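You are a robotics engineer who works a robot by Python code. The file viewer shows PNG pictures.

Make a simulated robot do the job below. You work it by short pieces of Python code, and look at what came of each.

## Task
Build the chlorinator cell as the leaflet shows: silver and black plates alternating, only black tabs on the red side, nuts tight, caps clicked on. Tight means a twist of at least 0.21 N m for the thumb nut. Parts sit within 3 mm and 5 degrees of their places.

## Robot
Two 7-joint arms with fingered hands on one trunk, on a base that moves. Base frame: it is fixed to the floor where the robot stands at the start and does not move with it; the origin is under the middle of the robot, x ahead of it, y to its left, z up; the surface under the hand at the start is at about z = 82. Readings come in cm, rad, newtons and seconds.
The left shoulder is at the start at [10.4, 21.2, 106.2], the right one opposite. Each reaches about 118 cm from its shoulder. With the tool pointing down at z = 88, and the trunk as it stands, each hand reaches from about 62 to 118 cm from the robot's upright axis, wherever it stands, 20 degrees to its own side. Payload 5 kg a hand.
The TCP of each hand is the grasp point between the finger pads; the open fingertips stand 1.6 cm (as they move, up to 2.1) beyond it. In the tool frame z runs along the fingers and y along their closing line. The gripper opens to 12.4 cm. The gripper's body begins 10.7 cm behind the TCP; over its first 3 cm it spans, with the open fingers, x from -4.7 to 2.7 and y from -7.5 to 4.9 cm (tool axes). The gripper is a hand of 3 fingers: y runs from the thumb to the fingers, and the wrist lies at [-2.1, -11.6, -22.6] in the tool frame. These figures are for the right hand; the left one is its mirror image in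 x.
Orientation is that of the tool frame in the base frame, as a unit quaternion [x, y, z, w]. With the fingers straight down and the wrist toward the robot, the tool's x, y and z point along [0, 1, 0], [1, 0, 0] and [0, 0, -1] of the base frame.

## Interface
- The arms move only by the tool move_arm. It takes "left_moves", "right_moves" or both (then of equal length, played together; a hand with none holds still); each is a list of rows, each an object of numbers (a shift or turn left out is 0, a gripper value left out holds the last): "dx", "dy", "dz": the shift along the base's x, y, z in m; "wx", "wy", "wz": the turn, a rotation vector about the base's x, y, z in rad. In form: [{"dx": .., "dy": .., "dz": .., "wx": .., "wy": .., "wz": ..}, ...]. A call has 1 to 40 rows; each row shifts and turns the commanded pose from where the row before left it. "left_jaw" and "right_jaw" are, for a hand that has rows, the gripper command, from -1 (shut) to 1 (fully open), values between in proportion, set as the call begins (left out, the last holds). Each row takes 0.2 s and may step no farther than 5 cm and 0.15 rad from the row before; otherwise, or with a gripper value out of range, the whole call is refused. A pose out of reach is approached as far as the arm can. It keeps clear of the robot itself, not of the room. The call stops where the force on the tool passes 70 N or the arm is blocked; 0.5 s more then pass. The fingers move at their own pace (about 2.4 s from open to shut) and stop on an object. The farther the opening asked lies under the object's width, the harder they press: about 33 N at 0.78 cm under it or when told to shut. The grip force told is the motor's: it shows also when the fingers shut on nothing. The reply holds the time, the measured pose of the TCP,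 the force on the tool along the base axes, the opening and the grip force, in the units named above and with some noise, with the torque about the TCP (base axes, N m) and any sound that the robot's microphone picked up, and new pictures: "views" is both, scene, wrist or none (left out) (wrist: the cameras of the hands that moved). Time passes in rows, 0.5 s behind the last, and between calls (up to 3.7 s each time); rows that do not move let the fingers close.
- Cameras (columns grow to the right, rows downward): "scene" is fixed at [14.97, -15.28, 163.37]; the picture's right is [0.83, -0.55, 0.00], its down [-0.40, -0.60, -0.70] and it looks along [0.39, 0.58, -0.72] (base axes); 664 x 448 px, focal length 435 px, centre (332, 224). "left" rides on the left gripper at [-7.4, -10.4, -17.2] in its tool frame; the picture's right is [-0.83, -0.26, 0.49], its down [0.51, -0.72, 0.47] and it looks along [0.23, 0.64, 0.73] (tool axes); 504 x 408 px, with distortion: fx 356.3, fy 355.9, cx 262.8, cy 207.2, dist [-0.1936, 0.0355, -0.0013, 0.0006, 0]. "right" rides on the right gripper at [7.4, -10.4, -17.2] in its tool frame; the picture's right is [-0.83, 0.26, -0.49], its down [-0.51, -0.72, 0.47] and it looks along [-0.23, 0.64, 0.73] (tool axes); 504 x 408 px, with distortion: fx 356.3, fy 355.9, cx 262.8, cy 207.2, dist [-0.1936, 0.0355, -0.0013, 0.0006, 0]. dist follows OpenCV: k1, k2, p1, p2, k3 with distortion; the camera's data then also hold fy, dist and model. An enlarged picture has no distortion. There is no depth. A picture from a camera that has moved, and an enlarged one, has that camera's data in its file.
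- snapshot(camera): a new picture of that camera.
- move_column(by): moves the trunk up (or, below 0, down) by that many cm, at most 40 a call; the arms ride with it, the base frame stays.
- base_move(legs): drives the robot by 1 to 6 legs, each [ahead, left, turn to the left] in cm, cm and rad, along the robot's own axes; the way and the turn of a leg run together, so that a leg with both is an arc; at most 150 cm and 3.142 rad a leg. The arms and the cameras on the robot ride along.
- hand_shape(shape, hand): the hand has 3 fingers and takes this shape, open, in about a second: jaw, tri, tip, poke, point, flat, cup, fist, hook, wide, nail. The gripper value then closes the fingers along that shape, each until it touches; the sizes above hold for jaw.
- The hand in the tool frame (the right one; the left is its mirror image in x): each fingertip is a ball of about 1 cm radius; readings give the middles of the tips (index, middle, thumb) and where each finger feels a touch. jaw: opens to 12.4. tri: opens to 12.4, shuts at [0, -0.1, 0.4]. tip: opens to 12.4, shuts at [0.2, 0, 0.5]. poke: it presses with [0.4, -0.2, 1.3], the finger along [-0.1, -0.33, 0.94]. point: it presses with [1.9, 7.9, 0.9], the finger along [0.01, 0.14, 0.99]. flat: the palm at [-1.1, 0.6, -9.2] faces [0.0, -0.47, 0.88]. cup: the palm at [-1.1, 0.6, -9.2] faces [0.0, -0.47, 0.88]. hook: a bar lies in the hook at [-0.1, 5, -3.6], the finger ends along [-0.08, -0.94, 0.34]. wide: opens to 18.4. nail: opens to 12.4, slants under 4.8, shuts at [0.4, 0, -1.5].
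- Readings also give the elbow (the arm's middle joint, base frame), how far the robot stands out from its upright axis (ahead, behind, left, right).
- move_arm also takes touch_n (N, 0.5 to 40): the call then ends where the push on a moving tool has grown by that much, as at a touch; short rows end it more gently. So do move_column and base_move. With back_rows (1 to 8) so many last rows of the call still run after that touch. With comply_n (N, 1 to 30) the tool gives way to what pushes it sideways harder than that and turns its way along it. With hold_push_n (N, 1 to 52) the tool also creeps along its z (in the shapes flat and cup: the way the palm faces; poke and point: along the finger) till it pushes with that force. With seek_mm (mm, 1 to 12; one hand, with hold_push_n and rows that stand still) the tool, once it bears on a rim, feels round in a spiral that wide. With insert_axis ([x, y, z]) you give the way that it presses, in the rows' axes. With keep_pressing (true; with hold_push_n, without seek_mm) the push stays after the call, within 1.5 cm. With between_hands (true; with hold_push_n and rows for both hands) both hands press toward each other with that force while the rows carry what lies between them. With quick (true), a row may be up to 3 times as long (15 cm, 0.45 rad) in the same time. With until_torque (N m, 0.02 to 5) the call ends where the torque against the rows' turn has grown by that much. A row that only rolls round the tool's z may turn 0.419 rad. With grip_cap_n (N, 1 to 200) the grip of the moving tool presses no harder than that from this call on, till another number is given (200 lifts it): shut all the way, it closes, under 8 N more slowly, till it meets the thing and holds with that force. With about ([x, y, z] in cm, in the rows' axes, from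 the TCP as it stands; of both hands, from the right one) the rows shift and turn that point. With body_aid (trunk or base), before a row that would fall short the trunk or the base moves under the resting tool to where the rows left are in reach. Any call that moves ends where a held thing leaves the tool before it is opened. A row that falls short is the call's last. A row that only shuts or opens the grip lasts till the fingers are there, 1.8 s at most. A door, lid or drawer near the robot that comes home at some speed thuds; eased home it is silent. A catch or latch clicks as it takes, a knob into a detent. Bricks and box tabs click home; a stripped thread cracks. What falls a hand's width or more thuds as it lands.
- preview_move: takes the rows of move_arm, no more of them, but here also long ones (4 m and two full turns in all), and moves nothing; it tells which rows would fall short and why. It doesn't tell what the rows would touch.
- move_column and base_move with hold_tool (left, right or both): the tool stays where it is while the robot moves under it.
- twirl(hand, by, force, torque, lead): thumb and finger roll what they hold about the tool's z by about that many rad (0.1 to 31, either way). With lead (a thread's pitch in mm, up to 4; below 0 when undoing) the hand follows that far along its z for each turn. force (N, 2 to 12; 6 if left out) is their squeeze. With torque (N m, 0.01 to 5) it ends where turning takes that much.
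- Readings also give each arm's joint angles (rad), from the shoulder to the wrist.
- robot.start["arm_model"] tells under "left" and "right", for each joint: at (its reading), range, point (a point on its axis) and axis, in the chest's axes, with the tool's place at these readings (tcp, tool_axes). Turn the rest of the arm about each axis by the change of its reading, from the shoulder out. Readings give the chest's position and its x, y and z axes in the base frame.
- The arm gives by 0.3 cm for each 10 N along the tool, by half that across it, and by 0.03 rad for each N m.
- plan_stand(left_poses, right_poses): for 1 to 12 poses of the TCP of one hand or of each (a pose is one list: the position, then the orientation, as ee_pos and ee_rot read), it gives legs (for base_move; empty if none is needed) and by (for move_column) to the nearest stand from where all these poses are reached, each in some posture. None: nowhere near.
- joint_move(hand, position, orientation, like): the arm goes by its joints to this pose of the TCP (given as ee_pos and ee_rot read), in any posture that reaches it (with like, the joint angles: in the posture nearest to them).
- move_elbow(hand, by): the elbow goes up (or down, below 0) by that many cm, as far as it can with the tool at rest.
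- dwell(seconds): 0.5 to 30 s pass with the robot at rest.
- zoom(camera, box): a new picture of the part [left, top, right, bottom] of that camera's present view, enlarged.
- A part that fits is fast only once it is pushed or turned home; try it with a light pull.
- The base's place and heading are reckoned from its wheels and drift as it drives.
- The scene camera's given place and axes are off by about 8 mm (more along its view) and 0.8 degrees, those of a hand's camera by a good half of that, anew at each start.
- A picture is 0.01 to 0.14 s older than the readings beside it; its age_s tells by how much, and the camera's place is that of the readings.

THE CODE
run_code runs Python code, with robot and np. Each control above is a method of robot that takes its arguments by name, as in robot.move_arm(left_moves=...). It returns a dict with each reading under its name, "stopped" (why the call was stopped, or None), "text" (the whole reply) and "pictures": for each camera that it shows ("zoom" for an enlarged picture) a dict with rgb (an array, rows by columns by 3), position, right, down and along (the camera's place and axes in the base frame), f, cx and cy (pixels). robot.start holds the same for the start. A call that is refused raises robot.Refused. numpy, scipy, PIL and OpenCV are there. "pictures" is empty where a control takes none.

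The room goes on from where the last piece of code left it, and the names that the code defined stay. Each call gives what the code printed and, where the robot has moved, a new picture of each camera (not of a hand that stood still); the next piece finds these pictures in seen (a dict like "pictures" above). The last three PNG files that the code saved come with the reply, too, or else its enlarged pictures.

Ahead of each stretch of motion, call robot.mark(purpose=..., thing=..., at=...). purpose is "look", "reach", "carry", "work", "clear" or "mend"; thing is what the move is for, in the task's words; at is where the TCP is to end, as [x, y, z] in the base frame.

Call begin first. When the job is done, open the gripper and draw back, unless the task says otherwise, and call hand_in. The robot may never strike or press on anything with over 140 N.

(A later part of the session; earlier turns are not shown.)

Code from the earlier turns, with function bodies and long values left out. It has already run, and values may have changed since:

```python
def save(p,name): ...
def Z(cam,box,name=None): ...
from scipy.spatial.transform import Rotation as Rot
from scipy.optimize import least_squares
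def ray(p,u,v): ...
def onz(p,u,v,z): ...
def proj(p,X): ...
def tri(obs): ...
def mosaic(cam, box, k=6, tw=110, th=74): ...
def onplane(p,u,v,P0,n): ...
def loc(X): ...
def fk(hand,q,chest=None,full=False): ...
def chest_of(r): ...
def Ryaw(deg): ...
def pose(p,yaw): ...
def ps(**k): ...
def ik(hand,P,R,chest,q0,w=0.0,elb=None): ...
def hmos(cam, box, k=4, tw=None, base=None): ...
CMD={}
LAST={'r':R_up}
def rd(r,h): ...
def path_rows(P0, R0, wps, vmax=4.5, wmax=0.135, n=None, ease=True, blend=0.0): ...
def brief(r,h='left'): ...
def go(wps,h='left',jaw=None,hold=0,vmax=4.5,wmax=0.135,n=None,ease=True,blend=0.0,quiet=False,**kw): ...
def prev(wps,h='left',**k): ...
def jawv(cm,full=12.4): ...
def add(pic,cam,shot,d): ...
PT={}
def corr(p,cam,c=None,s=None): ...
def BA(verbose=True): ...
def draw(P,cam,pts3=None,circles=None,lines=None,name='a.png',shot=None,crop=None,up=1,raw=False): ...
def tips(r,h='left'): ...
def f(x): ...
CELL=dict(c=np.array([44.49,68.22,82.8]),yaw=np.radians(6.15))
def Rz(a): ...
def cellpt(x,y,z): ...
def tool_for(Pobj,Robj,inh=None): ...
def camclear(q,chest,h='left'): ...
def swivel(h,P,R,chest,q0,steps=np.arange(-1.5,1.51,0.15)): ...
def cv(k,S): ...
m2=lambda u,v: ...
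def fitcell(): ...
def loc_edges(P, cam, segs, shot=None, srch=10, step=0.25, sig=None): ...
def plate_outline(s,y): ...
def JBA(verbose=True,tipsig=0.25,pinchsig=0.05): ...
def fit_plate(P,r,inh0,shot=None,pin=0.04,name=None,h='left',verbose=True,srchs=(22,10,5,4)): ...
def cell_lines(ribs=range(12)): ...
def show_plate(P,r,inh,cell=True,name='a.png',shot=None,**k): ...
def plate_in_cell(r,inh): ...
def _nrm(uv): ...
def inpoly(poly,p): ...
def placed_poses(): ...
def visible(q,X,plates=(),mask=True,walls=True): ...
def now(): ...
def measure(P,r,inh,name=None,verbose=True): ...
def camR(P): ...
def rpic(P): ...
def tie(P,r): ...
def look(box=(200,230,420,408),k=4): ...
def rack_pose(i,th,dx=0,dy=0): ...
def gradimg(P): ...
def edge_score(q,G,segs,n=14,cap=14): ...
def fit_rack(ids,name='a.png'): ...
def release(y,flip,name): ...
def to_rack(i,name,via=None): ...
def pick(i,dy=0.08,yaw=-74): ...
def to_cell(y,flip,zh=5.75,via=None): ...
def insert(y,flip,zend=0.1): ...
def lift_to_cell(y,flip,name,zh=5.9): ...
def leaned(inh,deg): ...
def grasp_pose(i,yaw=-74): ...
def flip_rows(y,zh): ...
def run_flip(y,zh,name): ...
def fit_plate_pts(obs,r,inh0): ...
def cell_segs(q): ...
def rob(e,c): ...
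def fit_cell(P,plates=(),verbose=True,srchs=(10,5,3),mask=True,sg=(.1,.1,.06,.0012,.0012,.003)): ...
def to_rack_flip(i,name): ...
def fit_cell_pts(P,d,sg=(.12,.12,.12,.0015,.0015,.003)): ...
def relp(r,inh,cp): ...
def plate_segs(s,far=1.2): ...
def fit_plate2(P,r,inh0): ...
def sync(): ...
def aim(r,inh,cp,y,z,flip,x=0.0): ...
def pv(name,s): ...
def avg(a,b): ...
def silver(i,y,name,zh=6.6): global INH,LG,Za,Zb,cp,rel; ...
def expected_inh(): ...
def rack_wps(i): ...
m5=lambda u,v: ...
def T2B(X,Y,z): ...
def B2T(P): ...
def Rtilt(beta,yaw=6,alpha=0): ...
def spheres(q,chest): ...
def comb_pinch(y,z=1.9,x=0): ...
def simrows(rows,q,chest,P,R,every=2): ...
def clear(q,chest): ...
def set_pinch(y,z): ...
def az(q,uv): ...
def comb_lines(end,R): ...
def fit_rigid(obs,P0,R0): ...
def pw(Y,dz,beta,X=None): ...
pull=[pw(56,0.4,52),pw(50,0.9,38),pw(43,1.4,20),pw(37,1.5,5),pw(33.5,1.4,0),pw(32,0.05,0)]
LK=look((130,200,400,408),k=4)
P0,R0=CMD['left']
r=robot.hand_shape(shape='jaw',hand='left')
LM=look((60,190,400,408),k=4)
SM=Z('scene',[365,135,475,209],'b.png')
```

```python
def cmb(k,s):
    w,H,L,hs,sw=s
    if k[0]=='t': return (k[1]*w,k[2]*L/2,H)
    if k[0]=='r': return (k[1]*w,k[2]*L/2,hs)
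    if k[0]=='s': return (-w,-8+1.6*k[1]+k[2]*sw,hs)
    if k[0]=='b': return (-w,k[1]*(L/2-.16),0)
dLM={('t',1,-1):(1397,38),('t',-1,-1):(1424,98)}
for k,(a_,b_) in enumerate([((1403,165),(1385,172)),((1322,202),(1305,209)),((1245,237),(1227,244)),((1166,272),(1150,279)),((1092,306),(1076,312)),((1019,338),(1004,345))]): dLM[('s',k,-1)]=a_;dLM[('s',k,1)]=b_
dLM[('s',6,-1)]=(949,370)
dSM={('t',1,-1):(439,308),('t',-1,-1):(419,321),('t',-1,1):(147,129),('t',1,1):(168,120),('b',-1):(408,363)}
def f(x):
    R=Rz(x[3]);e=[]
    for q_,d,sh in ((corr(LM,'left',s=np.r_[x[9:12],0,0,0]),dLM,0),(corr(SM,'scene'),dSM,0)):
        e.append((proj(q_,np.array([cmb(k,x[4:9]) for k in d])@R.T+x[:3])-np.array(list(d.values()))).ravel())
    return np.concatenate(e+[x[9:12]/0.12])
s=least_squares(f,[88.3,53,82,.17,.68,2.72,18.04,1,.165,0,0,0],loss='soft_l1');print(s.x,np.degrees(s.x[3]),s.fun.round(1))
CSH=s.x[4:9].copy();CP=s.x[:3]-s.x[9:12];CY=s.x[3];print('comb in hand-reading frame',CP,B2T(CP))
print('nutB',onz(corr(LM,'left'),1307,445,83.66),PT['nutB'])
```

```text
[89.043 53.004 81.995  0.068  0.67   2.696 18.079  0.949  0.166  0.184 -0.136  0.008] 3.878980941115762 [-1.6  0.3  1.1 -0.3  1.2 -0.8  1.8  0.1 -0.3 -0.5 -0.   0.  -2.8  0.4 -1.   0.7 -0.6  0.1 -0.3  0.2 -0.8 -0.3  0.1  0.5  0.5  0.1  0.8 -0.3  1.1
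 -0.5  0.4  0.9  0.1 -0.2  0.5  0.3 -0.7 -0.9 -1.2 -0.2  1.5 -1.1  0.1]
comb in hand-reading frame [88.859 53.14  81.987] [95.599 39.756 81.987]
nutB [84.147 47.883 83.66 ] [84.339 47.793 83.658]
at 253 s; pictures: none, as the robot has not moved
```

```python
Rg=Ryaw(np.degrees(CY));Pg=CP+Rz(CY)@np.array([0.05,1.2,2.70-0.7+0.47])
r=go([(Pg+[0,0,3.2],Rg)],n=9,ease=False,jaw=jawv(2.5));print(r['left_fingertips'],r['left_joint angles'])
if abs(r['left_opening']-2.5)<0.6:
    err=np.array(r['left_ee_pos'])-CMD['left'][0]
    r=go([(Pg-0.6*err,Rg)],vmax=0.5,ease=False,touch_n=4);print(Pg,r['left_fingertips'])
    if not r['stopped'] and np.linalg.norm(np.array(r['left_ee_pos'])-Pg)<0.35:
        r=robot.move_arm(left_moves=[dict(dx=0.)]*2,left_jaw=-1,grip_cap_n=10);LAST['r']=r;brief(r);print(r['left_fingertips'])
R_m=r
LM=look((100,190,400,408),k=4);save(LM,'a.png')
```

```text
left t 257.8 pos [88.95 54.55 87.67] rpy [-0.17 -0.16  4.05] cmd [88.827 54.341 87.657] F [0.2, 0.9, 1.0] T [-0.01, 0.03, -0.01] open 2.62 gf 0.1 stopped None
   >> left joints allow a turn about the tool's z of: [0.0, 0.0]
[[-0.9, 2.13, 0.51], [1.52, 2.32, 0.5], [0.01, -2.26, 0.28]] [-1.138, 2.293, 0.817, 1.065, 1.789, -0.387, 0.316]
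left t 259.6 pos [88.9  54.21 84.42] rpy [-0.17 -0.16  4.05] cmd [88.754 54.215 84.45 ] F [-0.8, -1.1, 0.0] T [0.03, -0.01, 0.01] open 2.67 gf 0.0 stopped None
   >> left joints allow a turn about the tool's z of: [0.0, 0.0]
[88.827 54.341 84.457] [[-0.82, 2.19, 0.51], [1.54, 2.16, 0.5], [0.01, -2.26, 0.28]]
left t 261.2 pos [88.89 54.23 84.46] rpy [-0.08 -0.08  4.05] cmd [88.754 54.215 84.45 ] F [0.3, 0.3, -0.6] T [0.01, -0.01, -0.03] open 1.11 gf 10.1 stopped None
   >> left_touch: [[-0.95, 0.67, 0.58], [1.62, 0.51, 0.49], [-0.03, -0.73, 0.32]]
   >> left joints allow a turn about the tool's z of: [0.0, 0.0]
[[-0.94, 1.37, 0.49], [1.55, 1.37, 0.54], [0.0, -1.61, 0.29]]
at 261 s; pictures: scene, left, a.png
```

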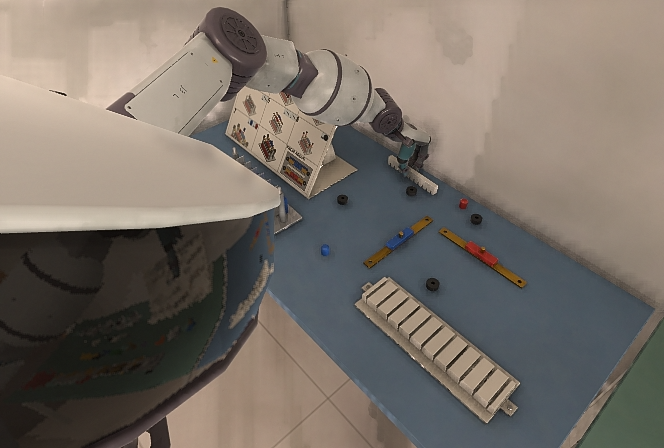

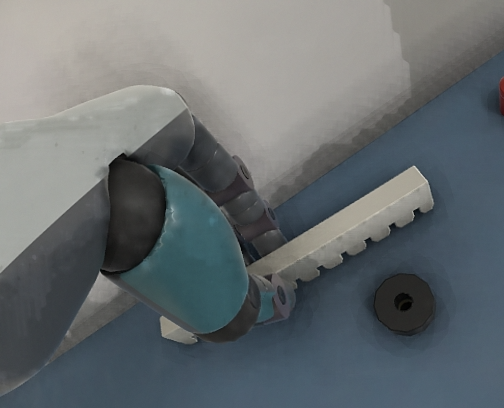

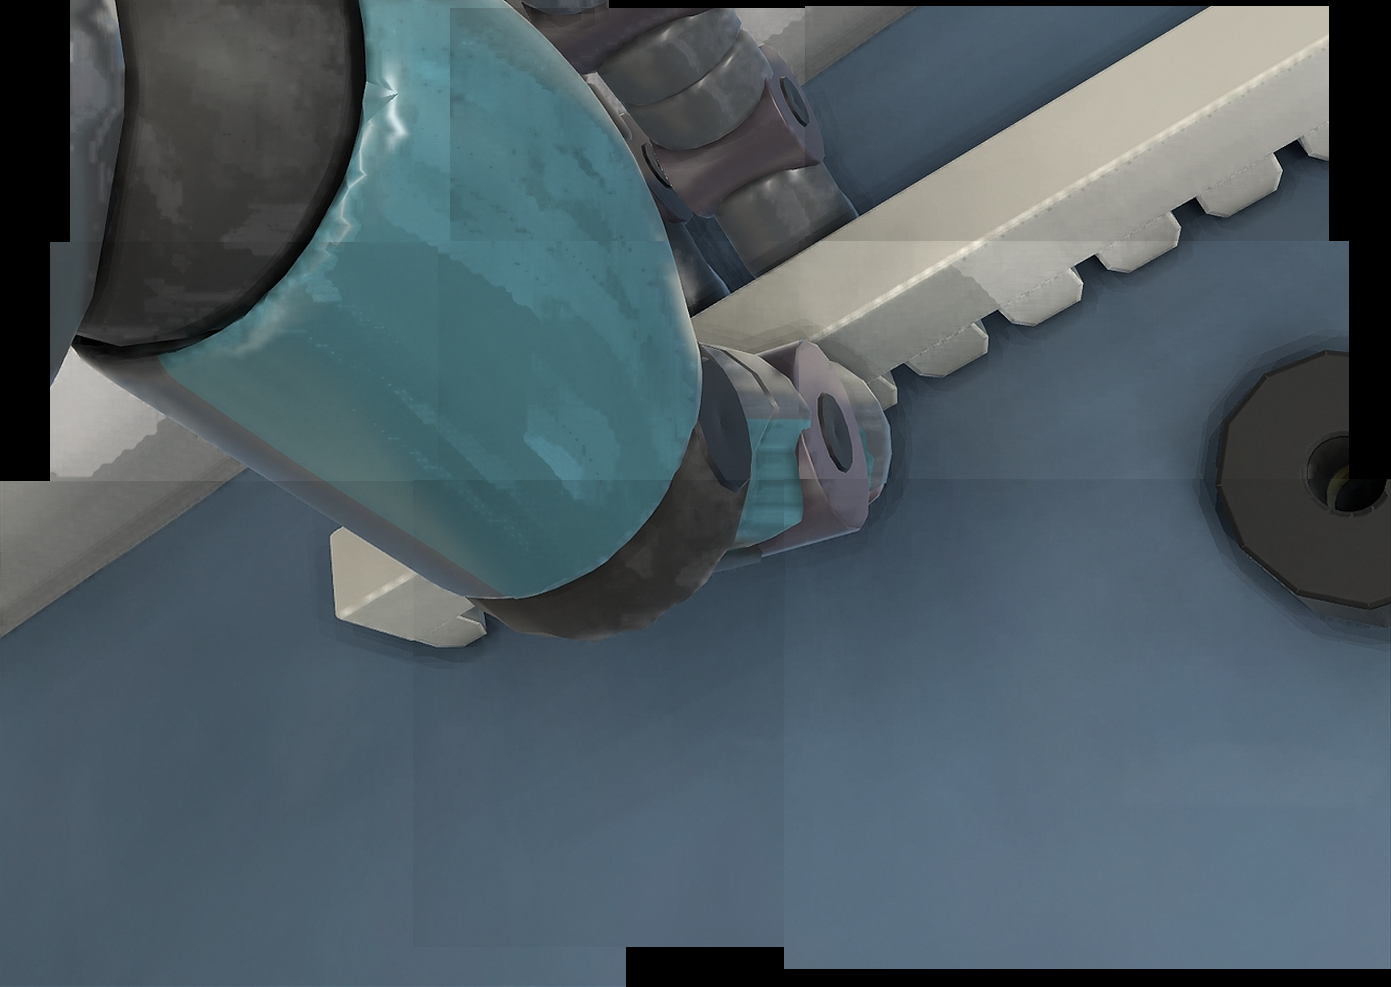

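```python
pt,Rt=rd(R_m,'left');CIN=[Rt.T@(CP-pt),Rt.T@Rz(CY)];print(CIN[0])
Rc=Rz(CELL['yaw']);top=tool_for(cellpt(0,0,13.0),Rc,CIN);low=tool_for(cellpt(0,0,9.2),Rc,CIN)
P0,R0=CMD['left']
wps=[(P0+[0,0,3],R0),(T2B(91,39,91),R0),(T2B(61,40,99.5),top[1]),top,low]
rows=path_rows(P0,R0,wps,blend=2.5,vmax=4);print(len(rows));t_=robot.preview_move(left_moves=rows)['text'];print(t_)
if 'every row' in t_:
    robot.mark(purpose='carry',thing='white comb',at=list(low[0]-[0,0,3.5]))
    r=go(wps,blend=2.5,vmax=4,hold=2);print(r['left_fingertips'],r['left_joint angles'],r['left_elbow'])
    R_n=r
    LN=look((130,130,504,408),k=4);save(LN,'a.png')
```

```text
[-1.081 -0.112  2.474]
19
every row is in reach
left fingertips at the last pose, as now bent (base frame): [[46.3, 68.7, 94.1], [46.0, 71.1, 94.1], [43.2, 69.2, 94.3]]
left t 266.0 pos [45.06 69.48 94.45] rpy [-0.41 -0.06  6.32] cmd [44.649 69.292 94.542] F [-0.3, -0.3, 0.3] T [0.0, 0.03, 0.04] open 1.01 gf 10.3 stopped None
   >> left_touch: [[-0.87, 0.69, 0.52], [1.56, 0.64, 0.43], [-0.01, -0.82, 0.4]]
   >> left joints allow a turn about the tool's z of: [3.142, -2.618]
[[-0.94, 1.37, 0.49], [1.55, 1.37, 0.54], [0.0, -1.61, 0.29]] [-0.347, 0.948, 0.84, 1.922, 1.162, -1.121, -0.023] [-9.72, 61.38, 109.94]
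at 266 s; pictures: scene, left, a.png
```

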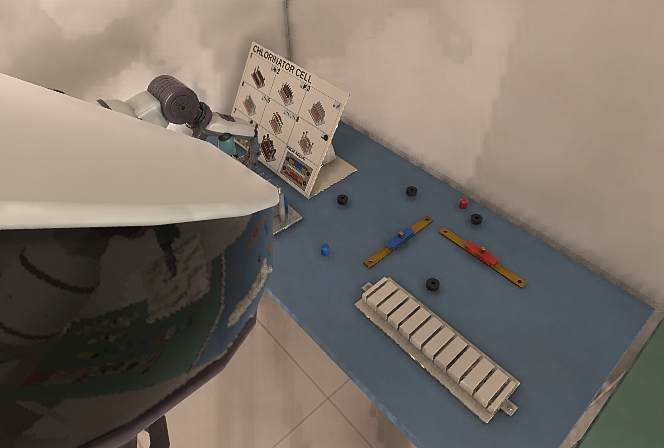

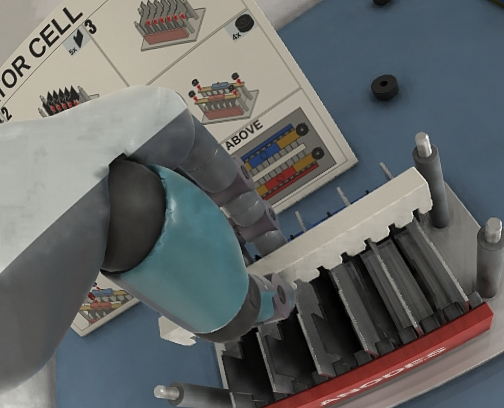

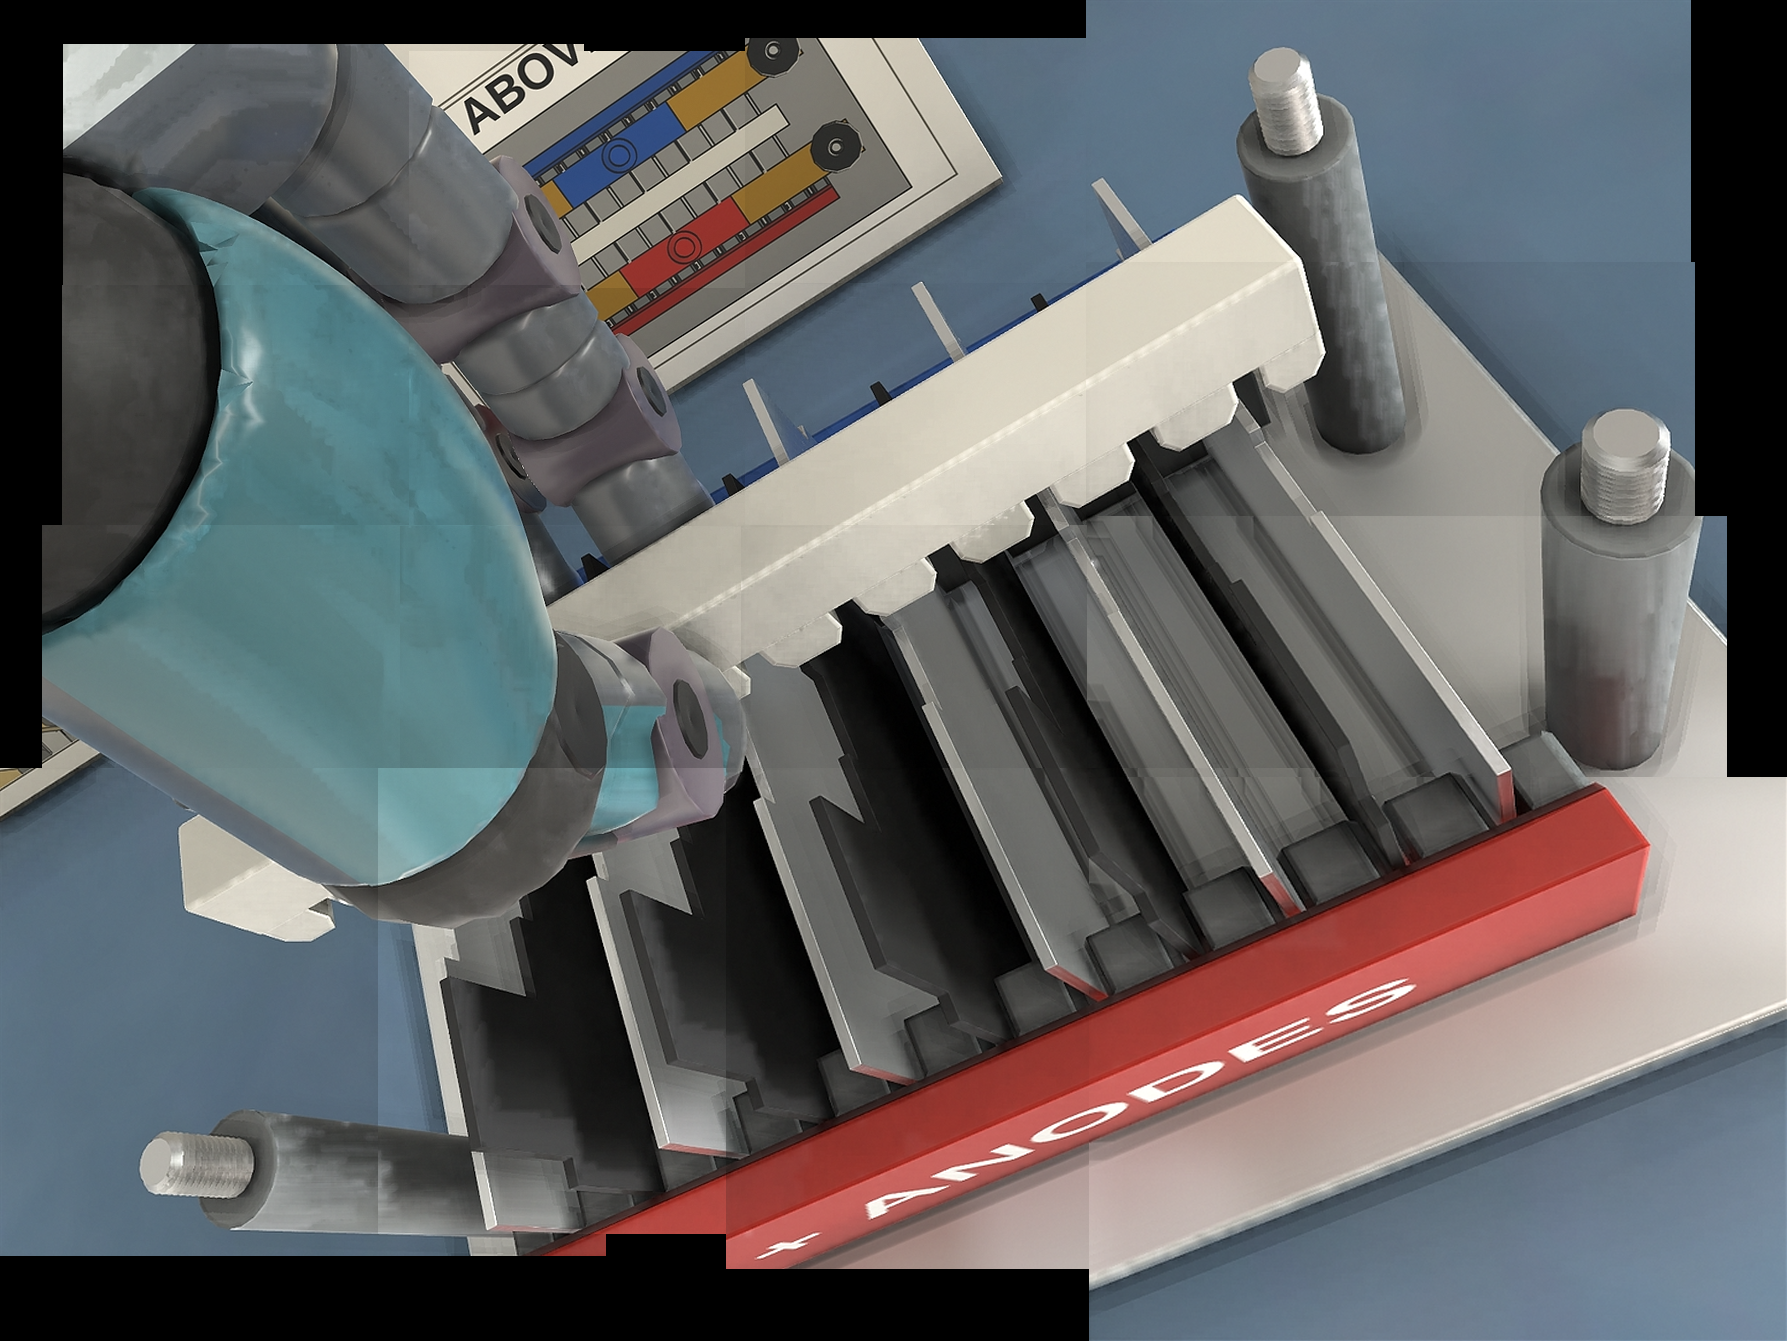

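```python
print(LN['rgb'].shape)
def fit_comb(P,r,d,cin):
    pt,Rt=rd(r,'left');Pw,Rw=fit_rigid([(corr(P,'left'),[(cmb(k,CSH),v) for k,v in d.items()])],pt+Rt@cin[0],Rt@cin[1])
    out=[Rt.T@(Pw-pt),Rt.T@Rw];print('comb in hand',out[0],Rot.from_matrix(cin[1].T@out[1]).as_euler('xyz',degrees=True));return out
dN={('t',1,-1):(1241,194),('t',-1,-1):(1300,260),('t',1,1):(178,826),('t',-1,1):(186,907)}
for k,(a_,b_) in enumerate([((1253,369),(1232,380)),((1149,430),(1128,442)),((1048,487),(1027,499)),((950,544),(929,556)),((855,598),(836,608))]): dN[('s',k,-1)]=a_;dN[('s',k,1)]=b_
dN[('s',10,1)]=(306,908)
CIN2=fit_comb(LN,R_n,dN,CIN)
cp=fit_cell_pts(LN,{('post',1,-1,'ht'):(1277,65),('post',-1,-1,'ht'):(1624,433),('post',-1,1,'ht'):(155,1161),('wall',-1,-1,'xo',1):(1649,845),('wall',-1,-1,'xi',1):(1604,786),('wall',-1,-1,'xo',0):(1637,914)},sg=(.25,.25,.2,.003,.003,.005))
relp(R_n,CIN2,cp)
qn=corr(LN,'left')
def cellxy(uv,z,q=None):
    q=q or qn;X=onplane(q,*uv,cp[0]+cp[1]@np.array([0,0,z]),cp[1][:,2]);return (cp[1].T@(X-cp[0])).round(2)
for uv in [(1504,772),(1266,875),(1051,967),(854,1064),(663,1144),(1317,514),(929,705),(759,802),(592,881)]: print(cellxy(uv,6.96))
for uv in [(1098,181),(918,285),(749,382)]: print(cellxy(uv,9.5))
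```

```text
(1341, 1787, 3)
res [-3.3  5.5 -1.3  3.1  0.8  0.4 -0.   0.2  2.7 -0.3  1.7  1.2  1.7 -1.7  1.3 -1.5  0.6 -0.7  0.7 -0.8 -0.7 -1.2 -0.1 -1.7 -2.4 -0.3 -3.2  1.  -0.5
  0.5]
comb in hand [-1.078  0.017  2.639] [2.546 2.001 2.588]
[-0.7 -1.4  0.8 -1.1  1.5  0.1 -0.4  0.2  0.2  1.7 -2.5  1. ]
cell shift [ 0.069  0.058 -0.028] [-1.175 -0.201 -0.745]
plate in cell [0.491 0.064 8.978] [2.29  2.043 2.773]
[-5.03 -7.99  6.96]
[-4.99 -4.77  6.96]
[-4.93 -1.63  6.96]
[-5.03  1.55  6.96]
[-4.95  4.79  6.96]
[-0.88 -8.    6.96]
[-0.78 -1.61  6.96]
[-0.94  1.58  6.96]
[-0.85  4.81  6.96]
[ 4.5  -7.99  9.5 ]
[ 4.53 -4.78  9.5 ]
[ 4.58 -1.58  9.5 ]
at 266 s; pictures: none, as the robot has not moved
```

```python
dM={('t',1,1):(331,535),('t',-1,1):(336,616),('s',10,1):(461,614)}
for k,(a_,b_) in zip(range(1,6),[((1299,140),(1276,151)),((1195,198),(1174,209)),((1095,255),(1074,266)),((999,310),(979,320)),((906,363),(886,373))]): dM[('s',k,-1)]=a_;dM[('s',k,1)]=b_
for k in dM:
    if k in dN: print(k,(np.array(dN[k])-[LN['cx'],LN['cy']]-np.array(dM[k])+[LM['cx'],LM['cy']]).round(1))
pm,Rm=rd(R_m,'left');pn,Rn=rd(R_n,'left')
def f(x):
    s_=x[:5];e=[]
    Pm=x[5:8];Rm_=Rz(x[8])@Rot.from_rotvec([x[10],x[9],0]).as_matrix()
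    e.append((proj(corr(LM,'left'),np.array([cmb(k,s_) for k in dM])@Rm_.T+Pm)-np.array(list(dM.values()))).ravel())
    o=Rm.T@(Pm-pm)+x[11:14];R=Rot.from_rotvec(x[14:17]).as_matrix()@Rm.T@Rm_
    e.append((proj(corr(LN,'left'),(np.array([cmb(k,s_) for k in dN])@R.T+o)@Rn.T+pn)-np.array(list(dN.values()))).ravel())
    e+=[(s_-CSH)/np.array([.03,.05,.06,.04,.02]),[(Pm[2]-82.0)/.1,x[10]/.004],x[11:14]/.05,x[14:17]/.01]
    return np.concatenate(e)
s=least_squares(f,np.r_[CSH,CP,CY,0,0,np.zeros(6)],loss='soft_l1',f_scale=2);x=s.x;print(x[:8],np.degrees(x[8:11]),x[11:14],np.degrees(x[14:]));print(s.fun.round(1))
Rm_=Rz(x[8])@Rot.from_rotvec([x[10],x[9],0]).as_matrix();CIN3=[Rm.T@(x[5:8]-pm)+x[11:14],Rot.from_rotvec(x[14:17]).as_matrix()@Rm.T@Rm_];CSH2=x[:5].copy()
relp(R_n,CIN3,cp);print('tips in comb',(np.array(R_n['left_fingertips'])-CIN3[0])@CIN3[1])
```

```text
('t', 1, 1) [-8.   2.9]
('t', -1, 1) [-5.   2.9]
('s', 10, 1) [-10.    5.9]
('s', 1, -1) [-5.   1.9]
('s', 1, 1) [-3.   2.9]
('s', 2, -1) [-2.   0.9]
('s', 2, 1) [-2.   1.9]
('s', 3, -1) [-0.   0.9]
('s', 3, 1) [-0.   1.9]
('s', 4, -1) [ 1.  -0.1]
('s', 4, 1) [ 2.  -0.1]
[ 0.674  2.714 18.196  0.912  0.167 89.015 53.097 81.827] [5.443 1.747 0.751] [0.063 0.019 0.053] [ 0.203  1.541 -0.886]
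[-0.5 -0.3  1.  -0.4  0.4  0.7 -0.7 -0.9  0.5  0.5  0.1 -0.2 -0.   0.8  0.2 -0.5  0.8  0.1 -0.4 -0.5 -0.2  0.7 -1.1 -0.3 -0.2  0.5 -1.7  1.6  0.6
 -0.4 -0.1  0.4 -0.9  0.4  1.6  0.3  0.6  1.8  0.9 -1.1  0.5 -0.9  0.2 -0.2  0.4 -0.3 -0.7 -0.8  0.  -1.3 -2.  -0.  -2.7  1.2  3.5 -0.5  0.1  0.4
  1.9 -0.9  0.  -1.7  3.3  1.3  0.4  1.1  0.4  2.7 -1.5]
plate in cell [0.535 0.069 8.929] [2.041 1.942 2.698]
tips in comb [[ 1.237  0.172  2.236]
 [ 1.341  2.656  2.086]
 [-1.707  1.236  2.29 ]]
at 266 s; pictures: none, as the robot has not moved
```

```python
N1=look((365,155,449,245),k=6);save(N1,'a.png')
N2=tie(Z('left',[150,300,234,368]),R_n);save(N2,'b.png')
N3=look((280,215,375,300),k=6);save(N3,'c.png')
```

```text
at 266 s; pictures: a.png, b.png, c.png
```

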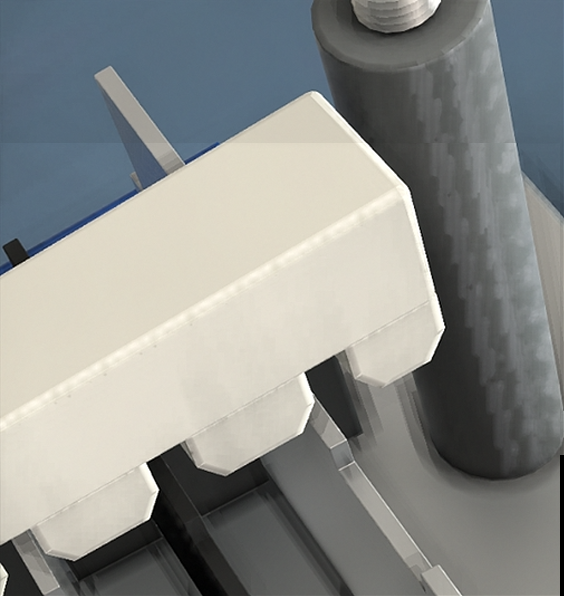

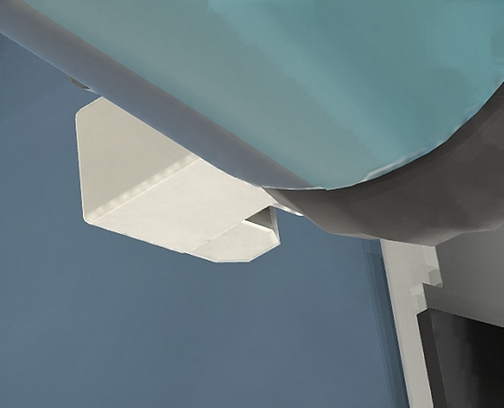

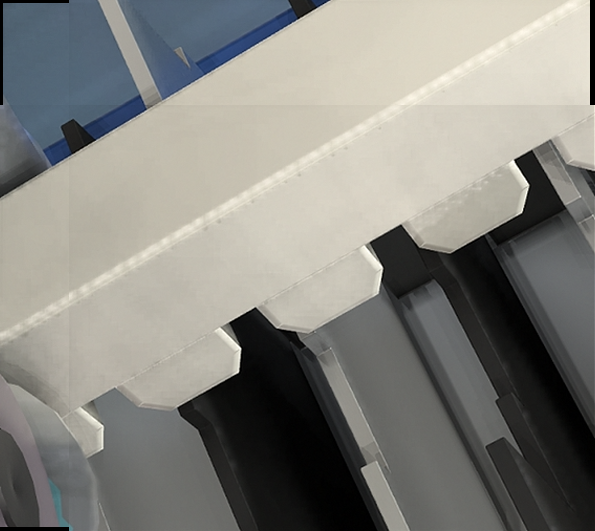

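```python
def tooth(k,i,s):
    w,H,L,hs,wt,wb,hc=s
    lo=-8+1.6*(k-1)+(0.8-wt) if k>0 else -L/2;hi=-8+1.6*k-(0.8-wt) if k<11 else L/2;c=wt-wb
    y,z=[(lo,hs),(lo,hc),(lo+c,0),(hi-c,0),(hi,hc),(hi,hs)][i];return (-w,y,z)
TO=[(N1,0,[(437,299),(445,330),(431,361),(381,387),(357,377),(346,349)]),(N1,1,[(304,373),(314,401),(303,432),(226,476),(197,466),(186,440)]),(N1,2,[(145,463),(158,489),(149,518),(76,560),(45,552),(31,528)]),
(N3,3,[(514,160),(528,185),(522,212),(450,253),(416,246),(401,225)]),(N3,4,[(366,243),(382,266),(378,292),(309,332),(274,327),(256,308)]),(N3,5,[(223,326),(240,347),(239,372),(172,410),(137,407),(117,388)]),
(N2,11,[(245,220),(270,231),(279,244),(250,261),(216,263),(186,254)])]
TT=[(N1,(1,-1),(317,89)),(N1,(-1,-1),(410,191)),(N2,(1,1),(75,114)),(N2,(-1,1),(83,222))]
def f(x):
    s_=x[:7];o=CIN3[0]+x[7:10];R=Rot.from_rotvec(x[10:13]).as_matrix()@CIN3[1];W=lambda X:(np.array(X)@R.T+o)@Rn.T+pn;e=[]
    for P,k,uv in TO: e.append((proj(corr(P,'left'),W([tooth(k,i,s_) for i in range(6)]))-np.array(uv)).ravel())
    for P,(a,b),uv in TT: e.append((proj(corr(P,'left'),W([(a*s_[0],b*s_[2]/2,s_[1])]))[0]-uv)/2)
    e.append((s_[[0,1,3]]-[.68,2.72,.97])/np.array([.015,.03,.03]));return np.concatenate(e)
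s=least_squares(f,np.r_[.68,2.72,18.1,.97,.635,.44,.45,np.zeros(6)],loss='soft_l1',f_scale=1.5);x=s.x;print(x[:7]);print(s.fun.round(1))
sd=np.sqrt(np.diag(np.linalg.inv(s.jac.T@s.jac)));print(sd[7:10],np.degrees(sd[10:]))
CIN4=[CIN3[0]+x[7:10],Rot.from_rotvec(x[10:13]).as_matrix()@CIN3[1]];TSH=x[:7].copy()
relp(R_n,CIN4,cp);print('tips in comb',(np.array(R_n['left_fingertips'])-CIN4[0])@CIN4[1])
```

```text
[ 0.681  2.722 18.18   0.946  0.598  0.396  0.42 ]
[-0.1 -1.5 -1.  -3.3 -1.7 -0.4  0.3  0.7 -2.3  0.3 -0.2  0.3  0.9 -0.3  0.4 -0.9 -0.8  0.3 -0.1 -0.7  0.6  0.3 -0.2  0.5  1.2  0.1  0.6 -0.7  0.2
  0.6 -0.8  0.3  0.3  0.5 -0.1  0.8 -0.2  0.6  0.9 -1.1  0.1  0.2  0.4 -0.3  3.1  0.1  1.1 -0.7 -1.1  2.5  0.5  0.8  0.2  1.4 -0.4  0.6  2.   0.1
  0.6 -0.8 -2.5  1.7  0.5  0.2 -0.5  0.1 -1.1  0.3  0.1 -1.2 -1.5 -0.4 -1.1  0.6  1.3 -1.2  0.7  0.1 -0.9  0.3 -1.3 -1.2  0.6 -0.7  0.  -0.   0.3
 -0.7 -0.   0.1  0.7  0.1  0.1  0.1 -0.8]
[0.002 0.011 0.012] [0.322 0.073 0.042]
plate in cell [0.473 0.064 9.037] [0.935 1.252 2.072]
tips in comb [[ 1.328  0.144  2.117]
 [ 1.403  2.632  2.013]
 [-1.627  1.176  2.228]]
at 266 s; pictures: none, as the robot has not moved
```

```python
def aim_obj(r,inh,cp,xyz,yaw=0.0,k=0.75):
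    pt,Rt=rd(r,'left');Pd=cp[0]+cp[1]@np.array(xyz,float);Rd=Rz(np.arctan2(cp[1][1,0],cp[1][0,0])+yaw)
    P,R=tool_for(Pd,Rd,inh);return P-k*(pt-CMD['left'][0]),R@Rt.T@CMD['left'][1]
CIN=CIN4
w1=aim_obj(R_n,CIN,cp,(0,0,8.6),k=0.85);w2=aim_obj(R_n,CIN,cp,(0,0,6.85),k=0.85)
r=go([w1,w2],vmax=0.5,ease=False,touch_n=4,hold=0);print(r['left_fingertips'])
R_o=r
LO=look((130,130,504,408),k=4)
def comb_draw(r,cin):
    pt,Rt=rd(r,'left');W=lambda X:(np.array(X)@cin[1].T+cin[0])@Rt.T+pt;w,H,L=TSH[:3]
    return [W([tooth(k,i,TSH) for k in range(12) for i in range(6)]),W([(-w,-L/2,H),(w,-L/2,H),(w,L/2,H),(-w,L/2,H),(-w,-L/2,H)])]
draw(LO,'left',lines=comb_draw(r,CIN)+cell_lines([]),name='a.png');save(LO,'b.png')
```

```text
left t 267.4 pos [44.38 69.36 92.38] rpy [-1.03 -1.58  4.15] cmd [44.228 69.242 92.324] F [-0.2, 0.4, 0.6] T [-0.02, 0.03, 0.02] open 1.01 gf 10.0 stopped None
   >> left_touch: [[-0.94, 0.64, 0.61], [1.61, 0.54, 0.39], [-0.02, -0.76, 0.41]]
   >> left joints allow a turn about the tool's z of: [3.142, -2.793]
[[-0.94, 1.37, 0.49], [1.55, 1.37, 0.54], [0.0, -1.61, 0.29]]
at 267 s; pictures: scene, left, a.png, b.png
```

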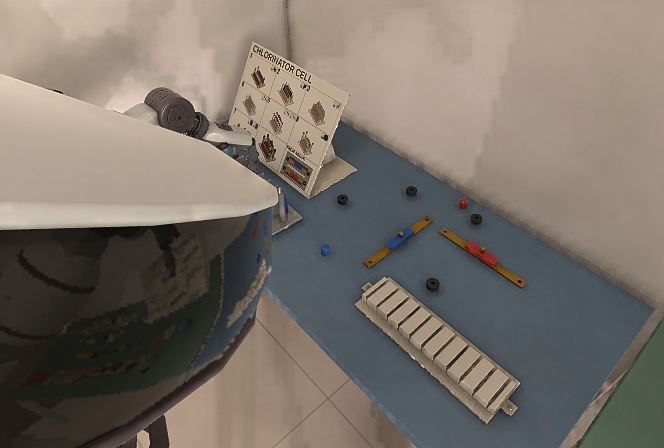

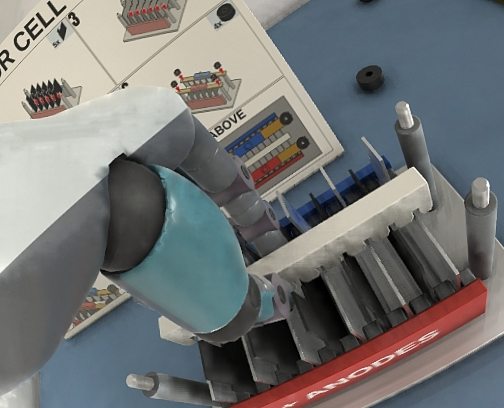

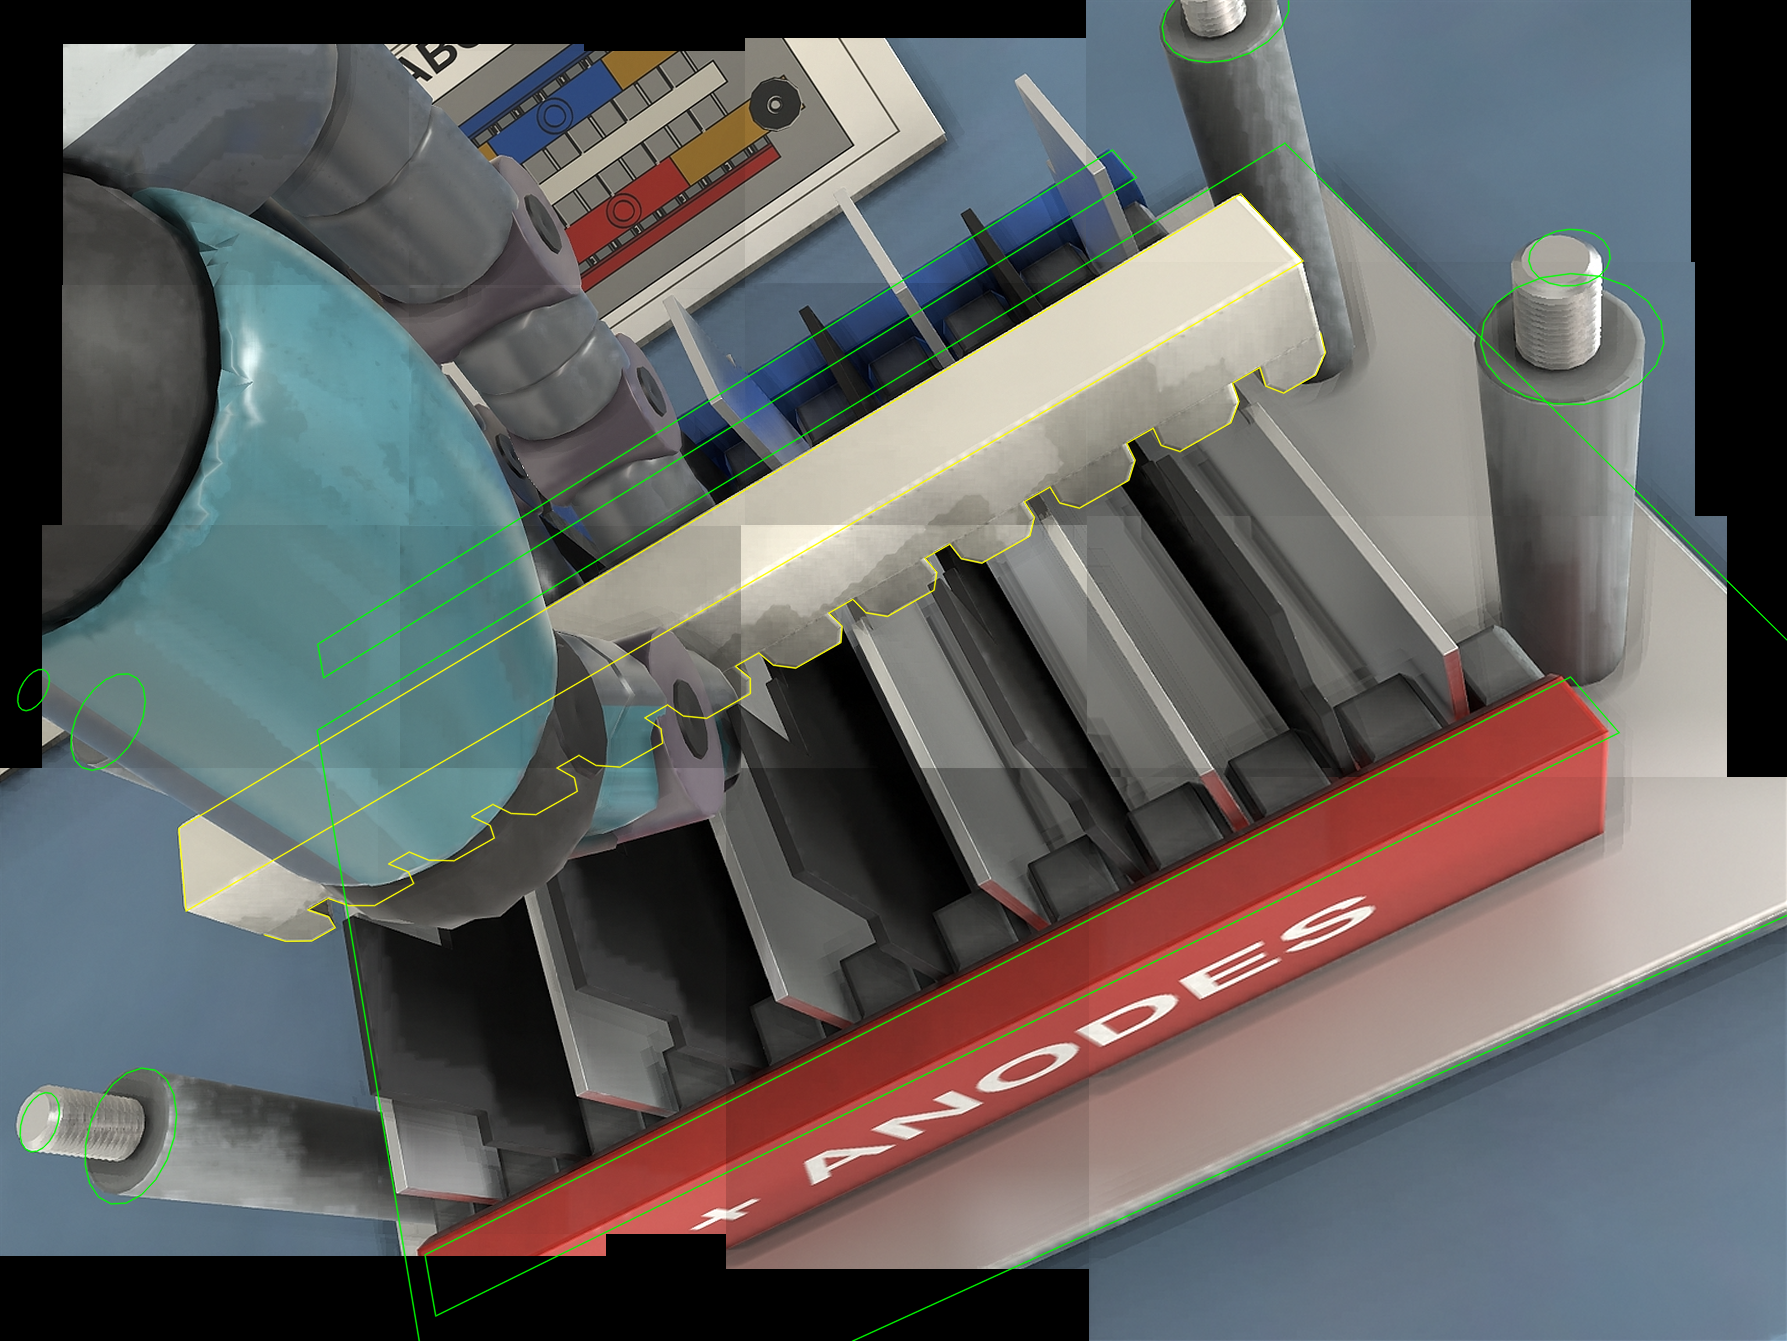

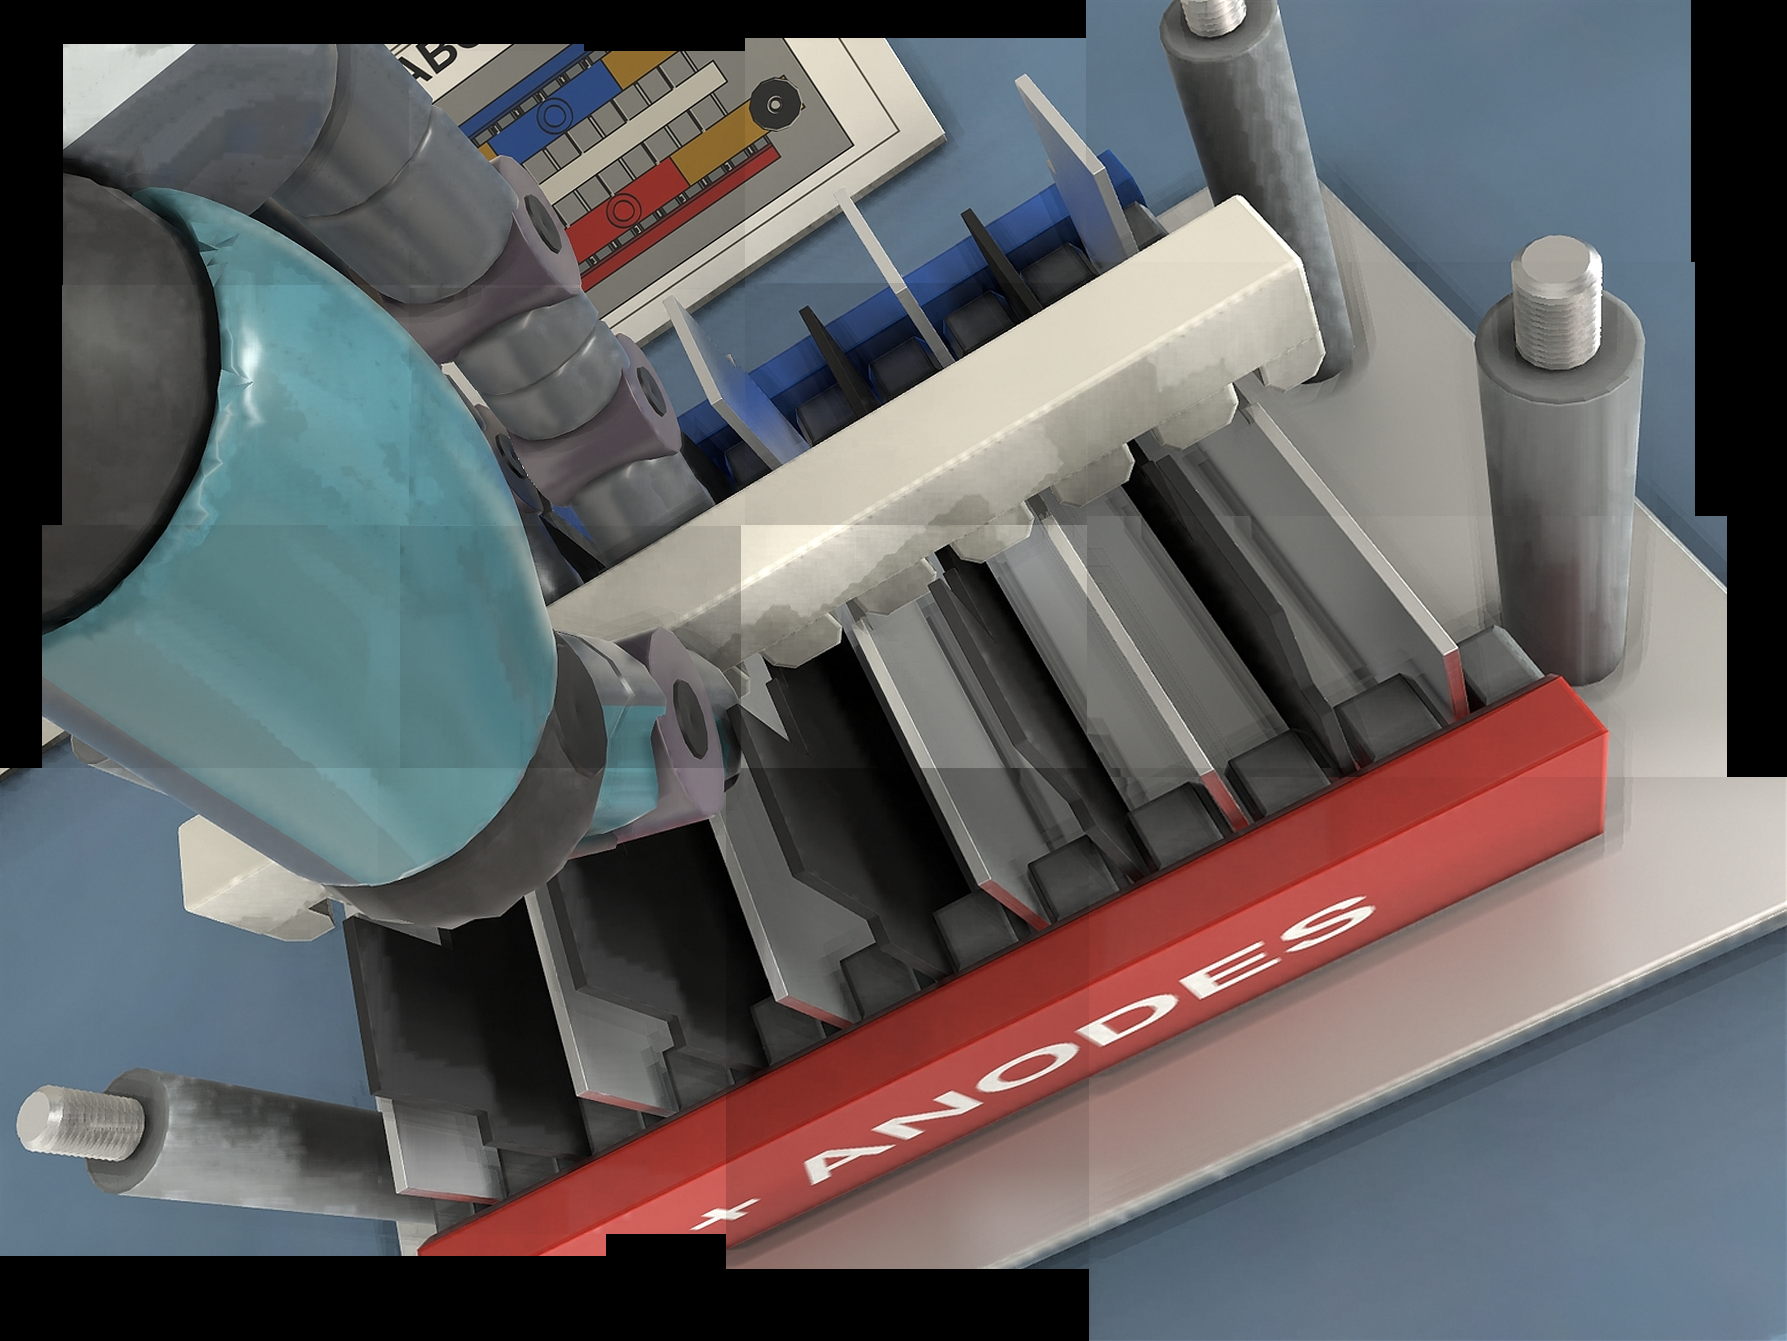

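```python
cp=fit_cell_pts(LO,{('post',-1,-1,'ht'):(1557,257),('post',-1,1,'ht'):(33,1122),('wall',-1,-1,'xo',1):(1607,730),('wall',-1,-1,'xi',1):(1562,676),('wall',-1,-1,'xo',0):(1604,832),('wall',-1,1,'xi',1):(419,1250),('wall',1,-1,'xo',1):(1106,150)},sg=(.25,.25,.2,.003,.003,.005))
relp(R_o,CIN,cp);qn=corr(LO,'left')
print([cellxy(uv,6.96) for uv in [(1451,653),(1206,773),(985,882),(780,999),(581,1093),(399,1190),(1252,408),(1042,513),(855,621)]])
w1=aim_obj(R_o,CIN,cp,(0,0,6.7),k=0.9);w2=aim_obj(R_o,CIN,cp,(0,0,5.8),k=0.9)
rows=path_rows(*CMD['left'],[w1],n=2,ease=False)+path_rows(*w1,[w2],n=5,ease=False)
r=robot.move_arm(left_moves=rows,touch_n=4);LAST['r']=r;CMD['left']=list(rd(r,'left')) if r['stopped'] else list(w2);brief(r);print(r['left_fingertips']);relp(r,CIN,cp)
R_p=r
LP=look((130,130,504,408),k=4);draw(LP,'left',lines=comb_draw(r,CIN),name='a.png',crop=(100,100,1500,1000))
```

```text
[ 0.  -0.2  0.4 -0.9  2.   0.8 -1.2 -0.8 -0.6  1.2  0.2  3.2 -0.4 -0.9]
cell shift [0.057 0.081 0.026] [-0.613 -1.166  0.634]
plate in cell [-0.172 -0.031  6.927] [ 0.235 -0.197 -0.198]
[array([-5.04, -7.96,  6.96]), array([-4.97, -4.74,  6.96]), array([-4.91, -1.6 ,  6.96]), array([-5.03,  1.6 ,  6.96]), array([-4.92,  4.82,  6.96]), array([-4.95,  8.01,  6.96]), array([-0.89, -7.96,  6.96]), array([-0.68, -4.75,  6.96]), array([-0.69, -1.57,  6.96])]
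left t 269.4 pos [44.53 69.43 91.5 ] rpy [-1.43 -1.16  4.8 ] cmd [44.53 69.43 91.5 ] F [0.1, 0.4, 0.2] T [0.01, 0.05, 0.01] open 1.13 gf 9.7 stopped stopped in row 7 (left hand): the force on the tool changed by as much as was asked; the commanded pose now lies on the row's line, as far along as the tool got
   >> left_touch: [[-0.88, 0.71, 0.49], [1.5, 0.59, 0.44], [0.01, -1.01, 0.39]]
   >> left joints allow a turn about the tool's z of: [3.142, -1.745]
   >> stopped in row 7 (left hand): the force on the tool changed by as much as was asked; the commanded pose now lies on the row's line, as far along as the tool got
[[-0.94, 1.37, 0.49], [1.43, 1.36, 0.42], [0.0, -1.61, 0.29]]
plate in cell [-0.023  0.007  6.054] [-0.148  0.242  0.441]
at 269 s; pictures: scene, left, a.png
```

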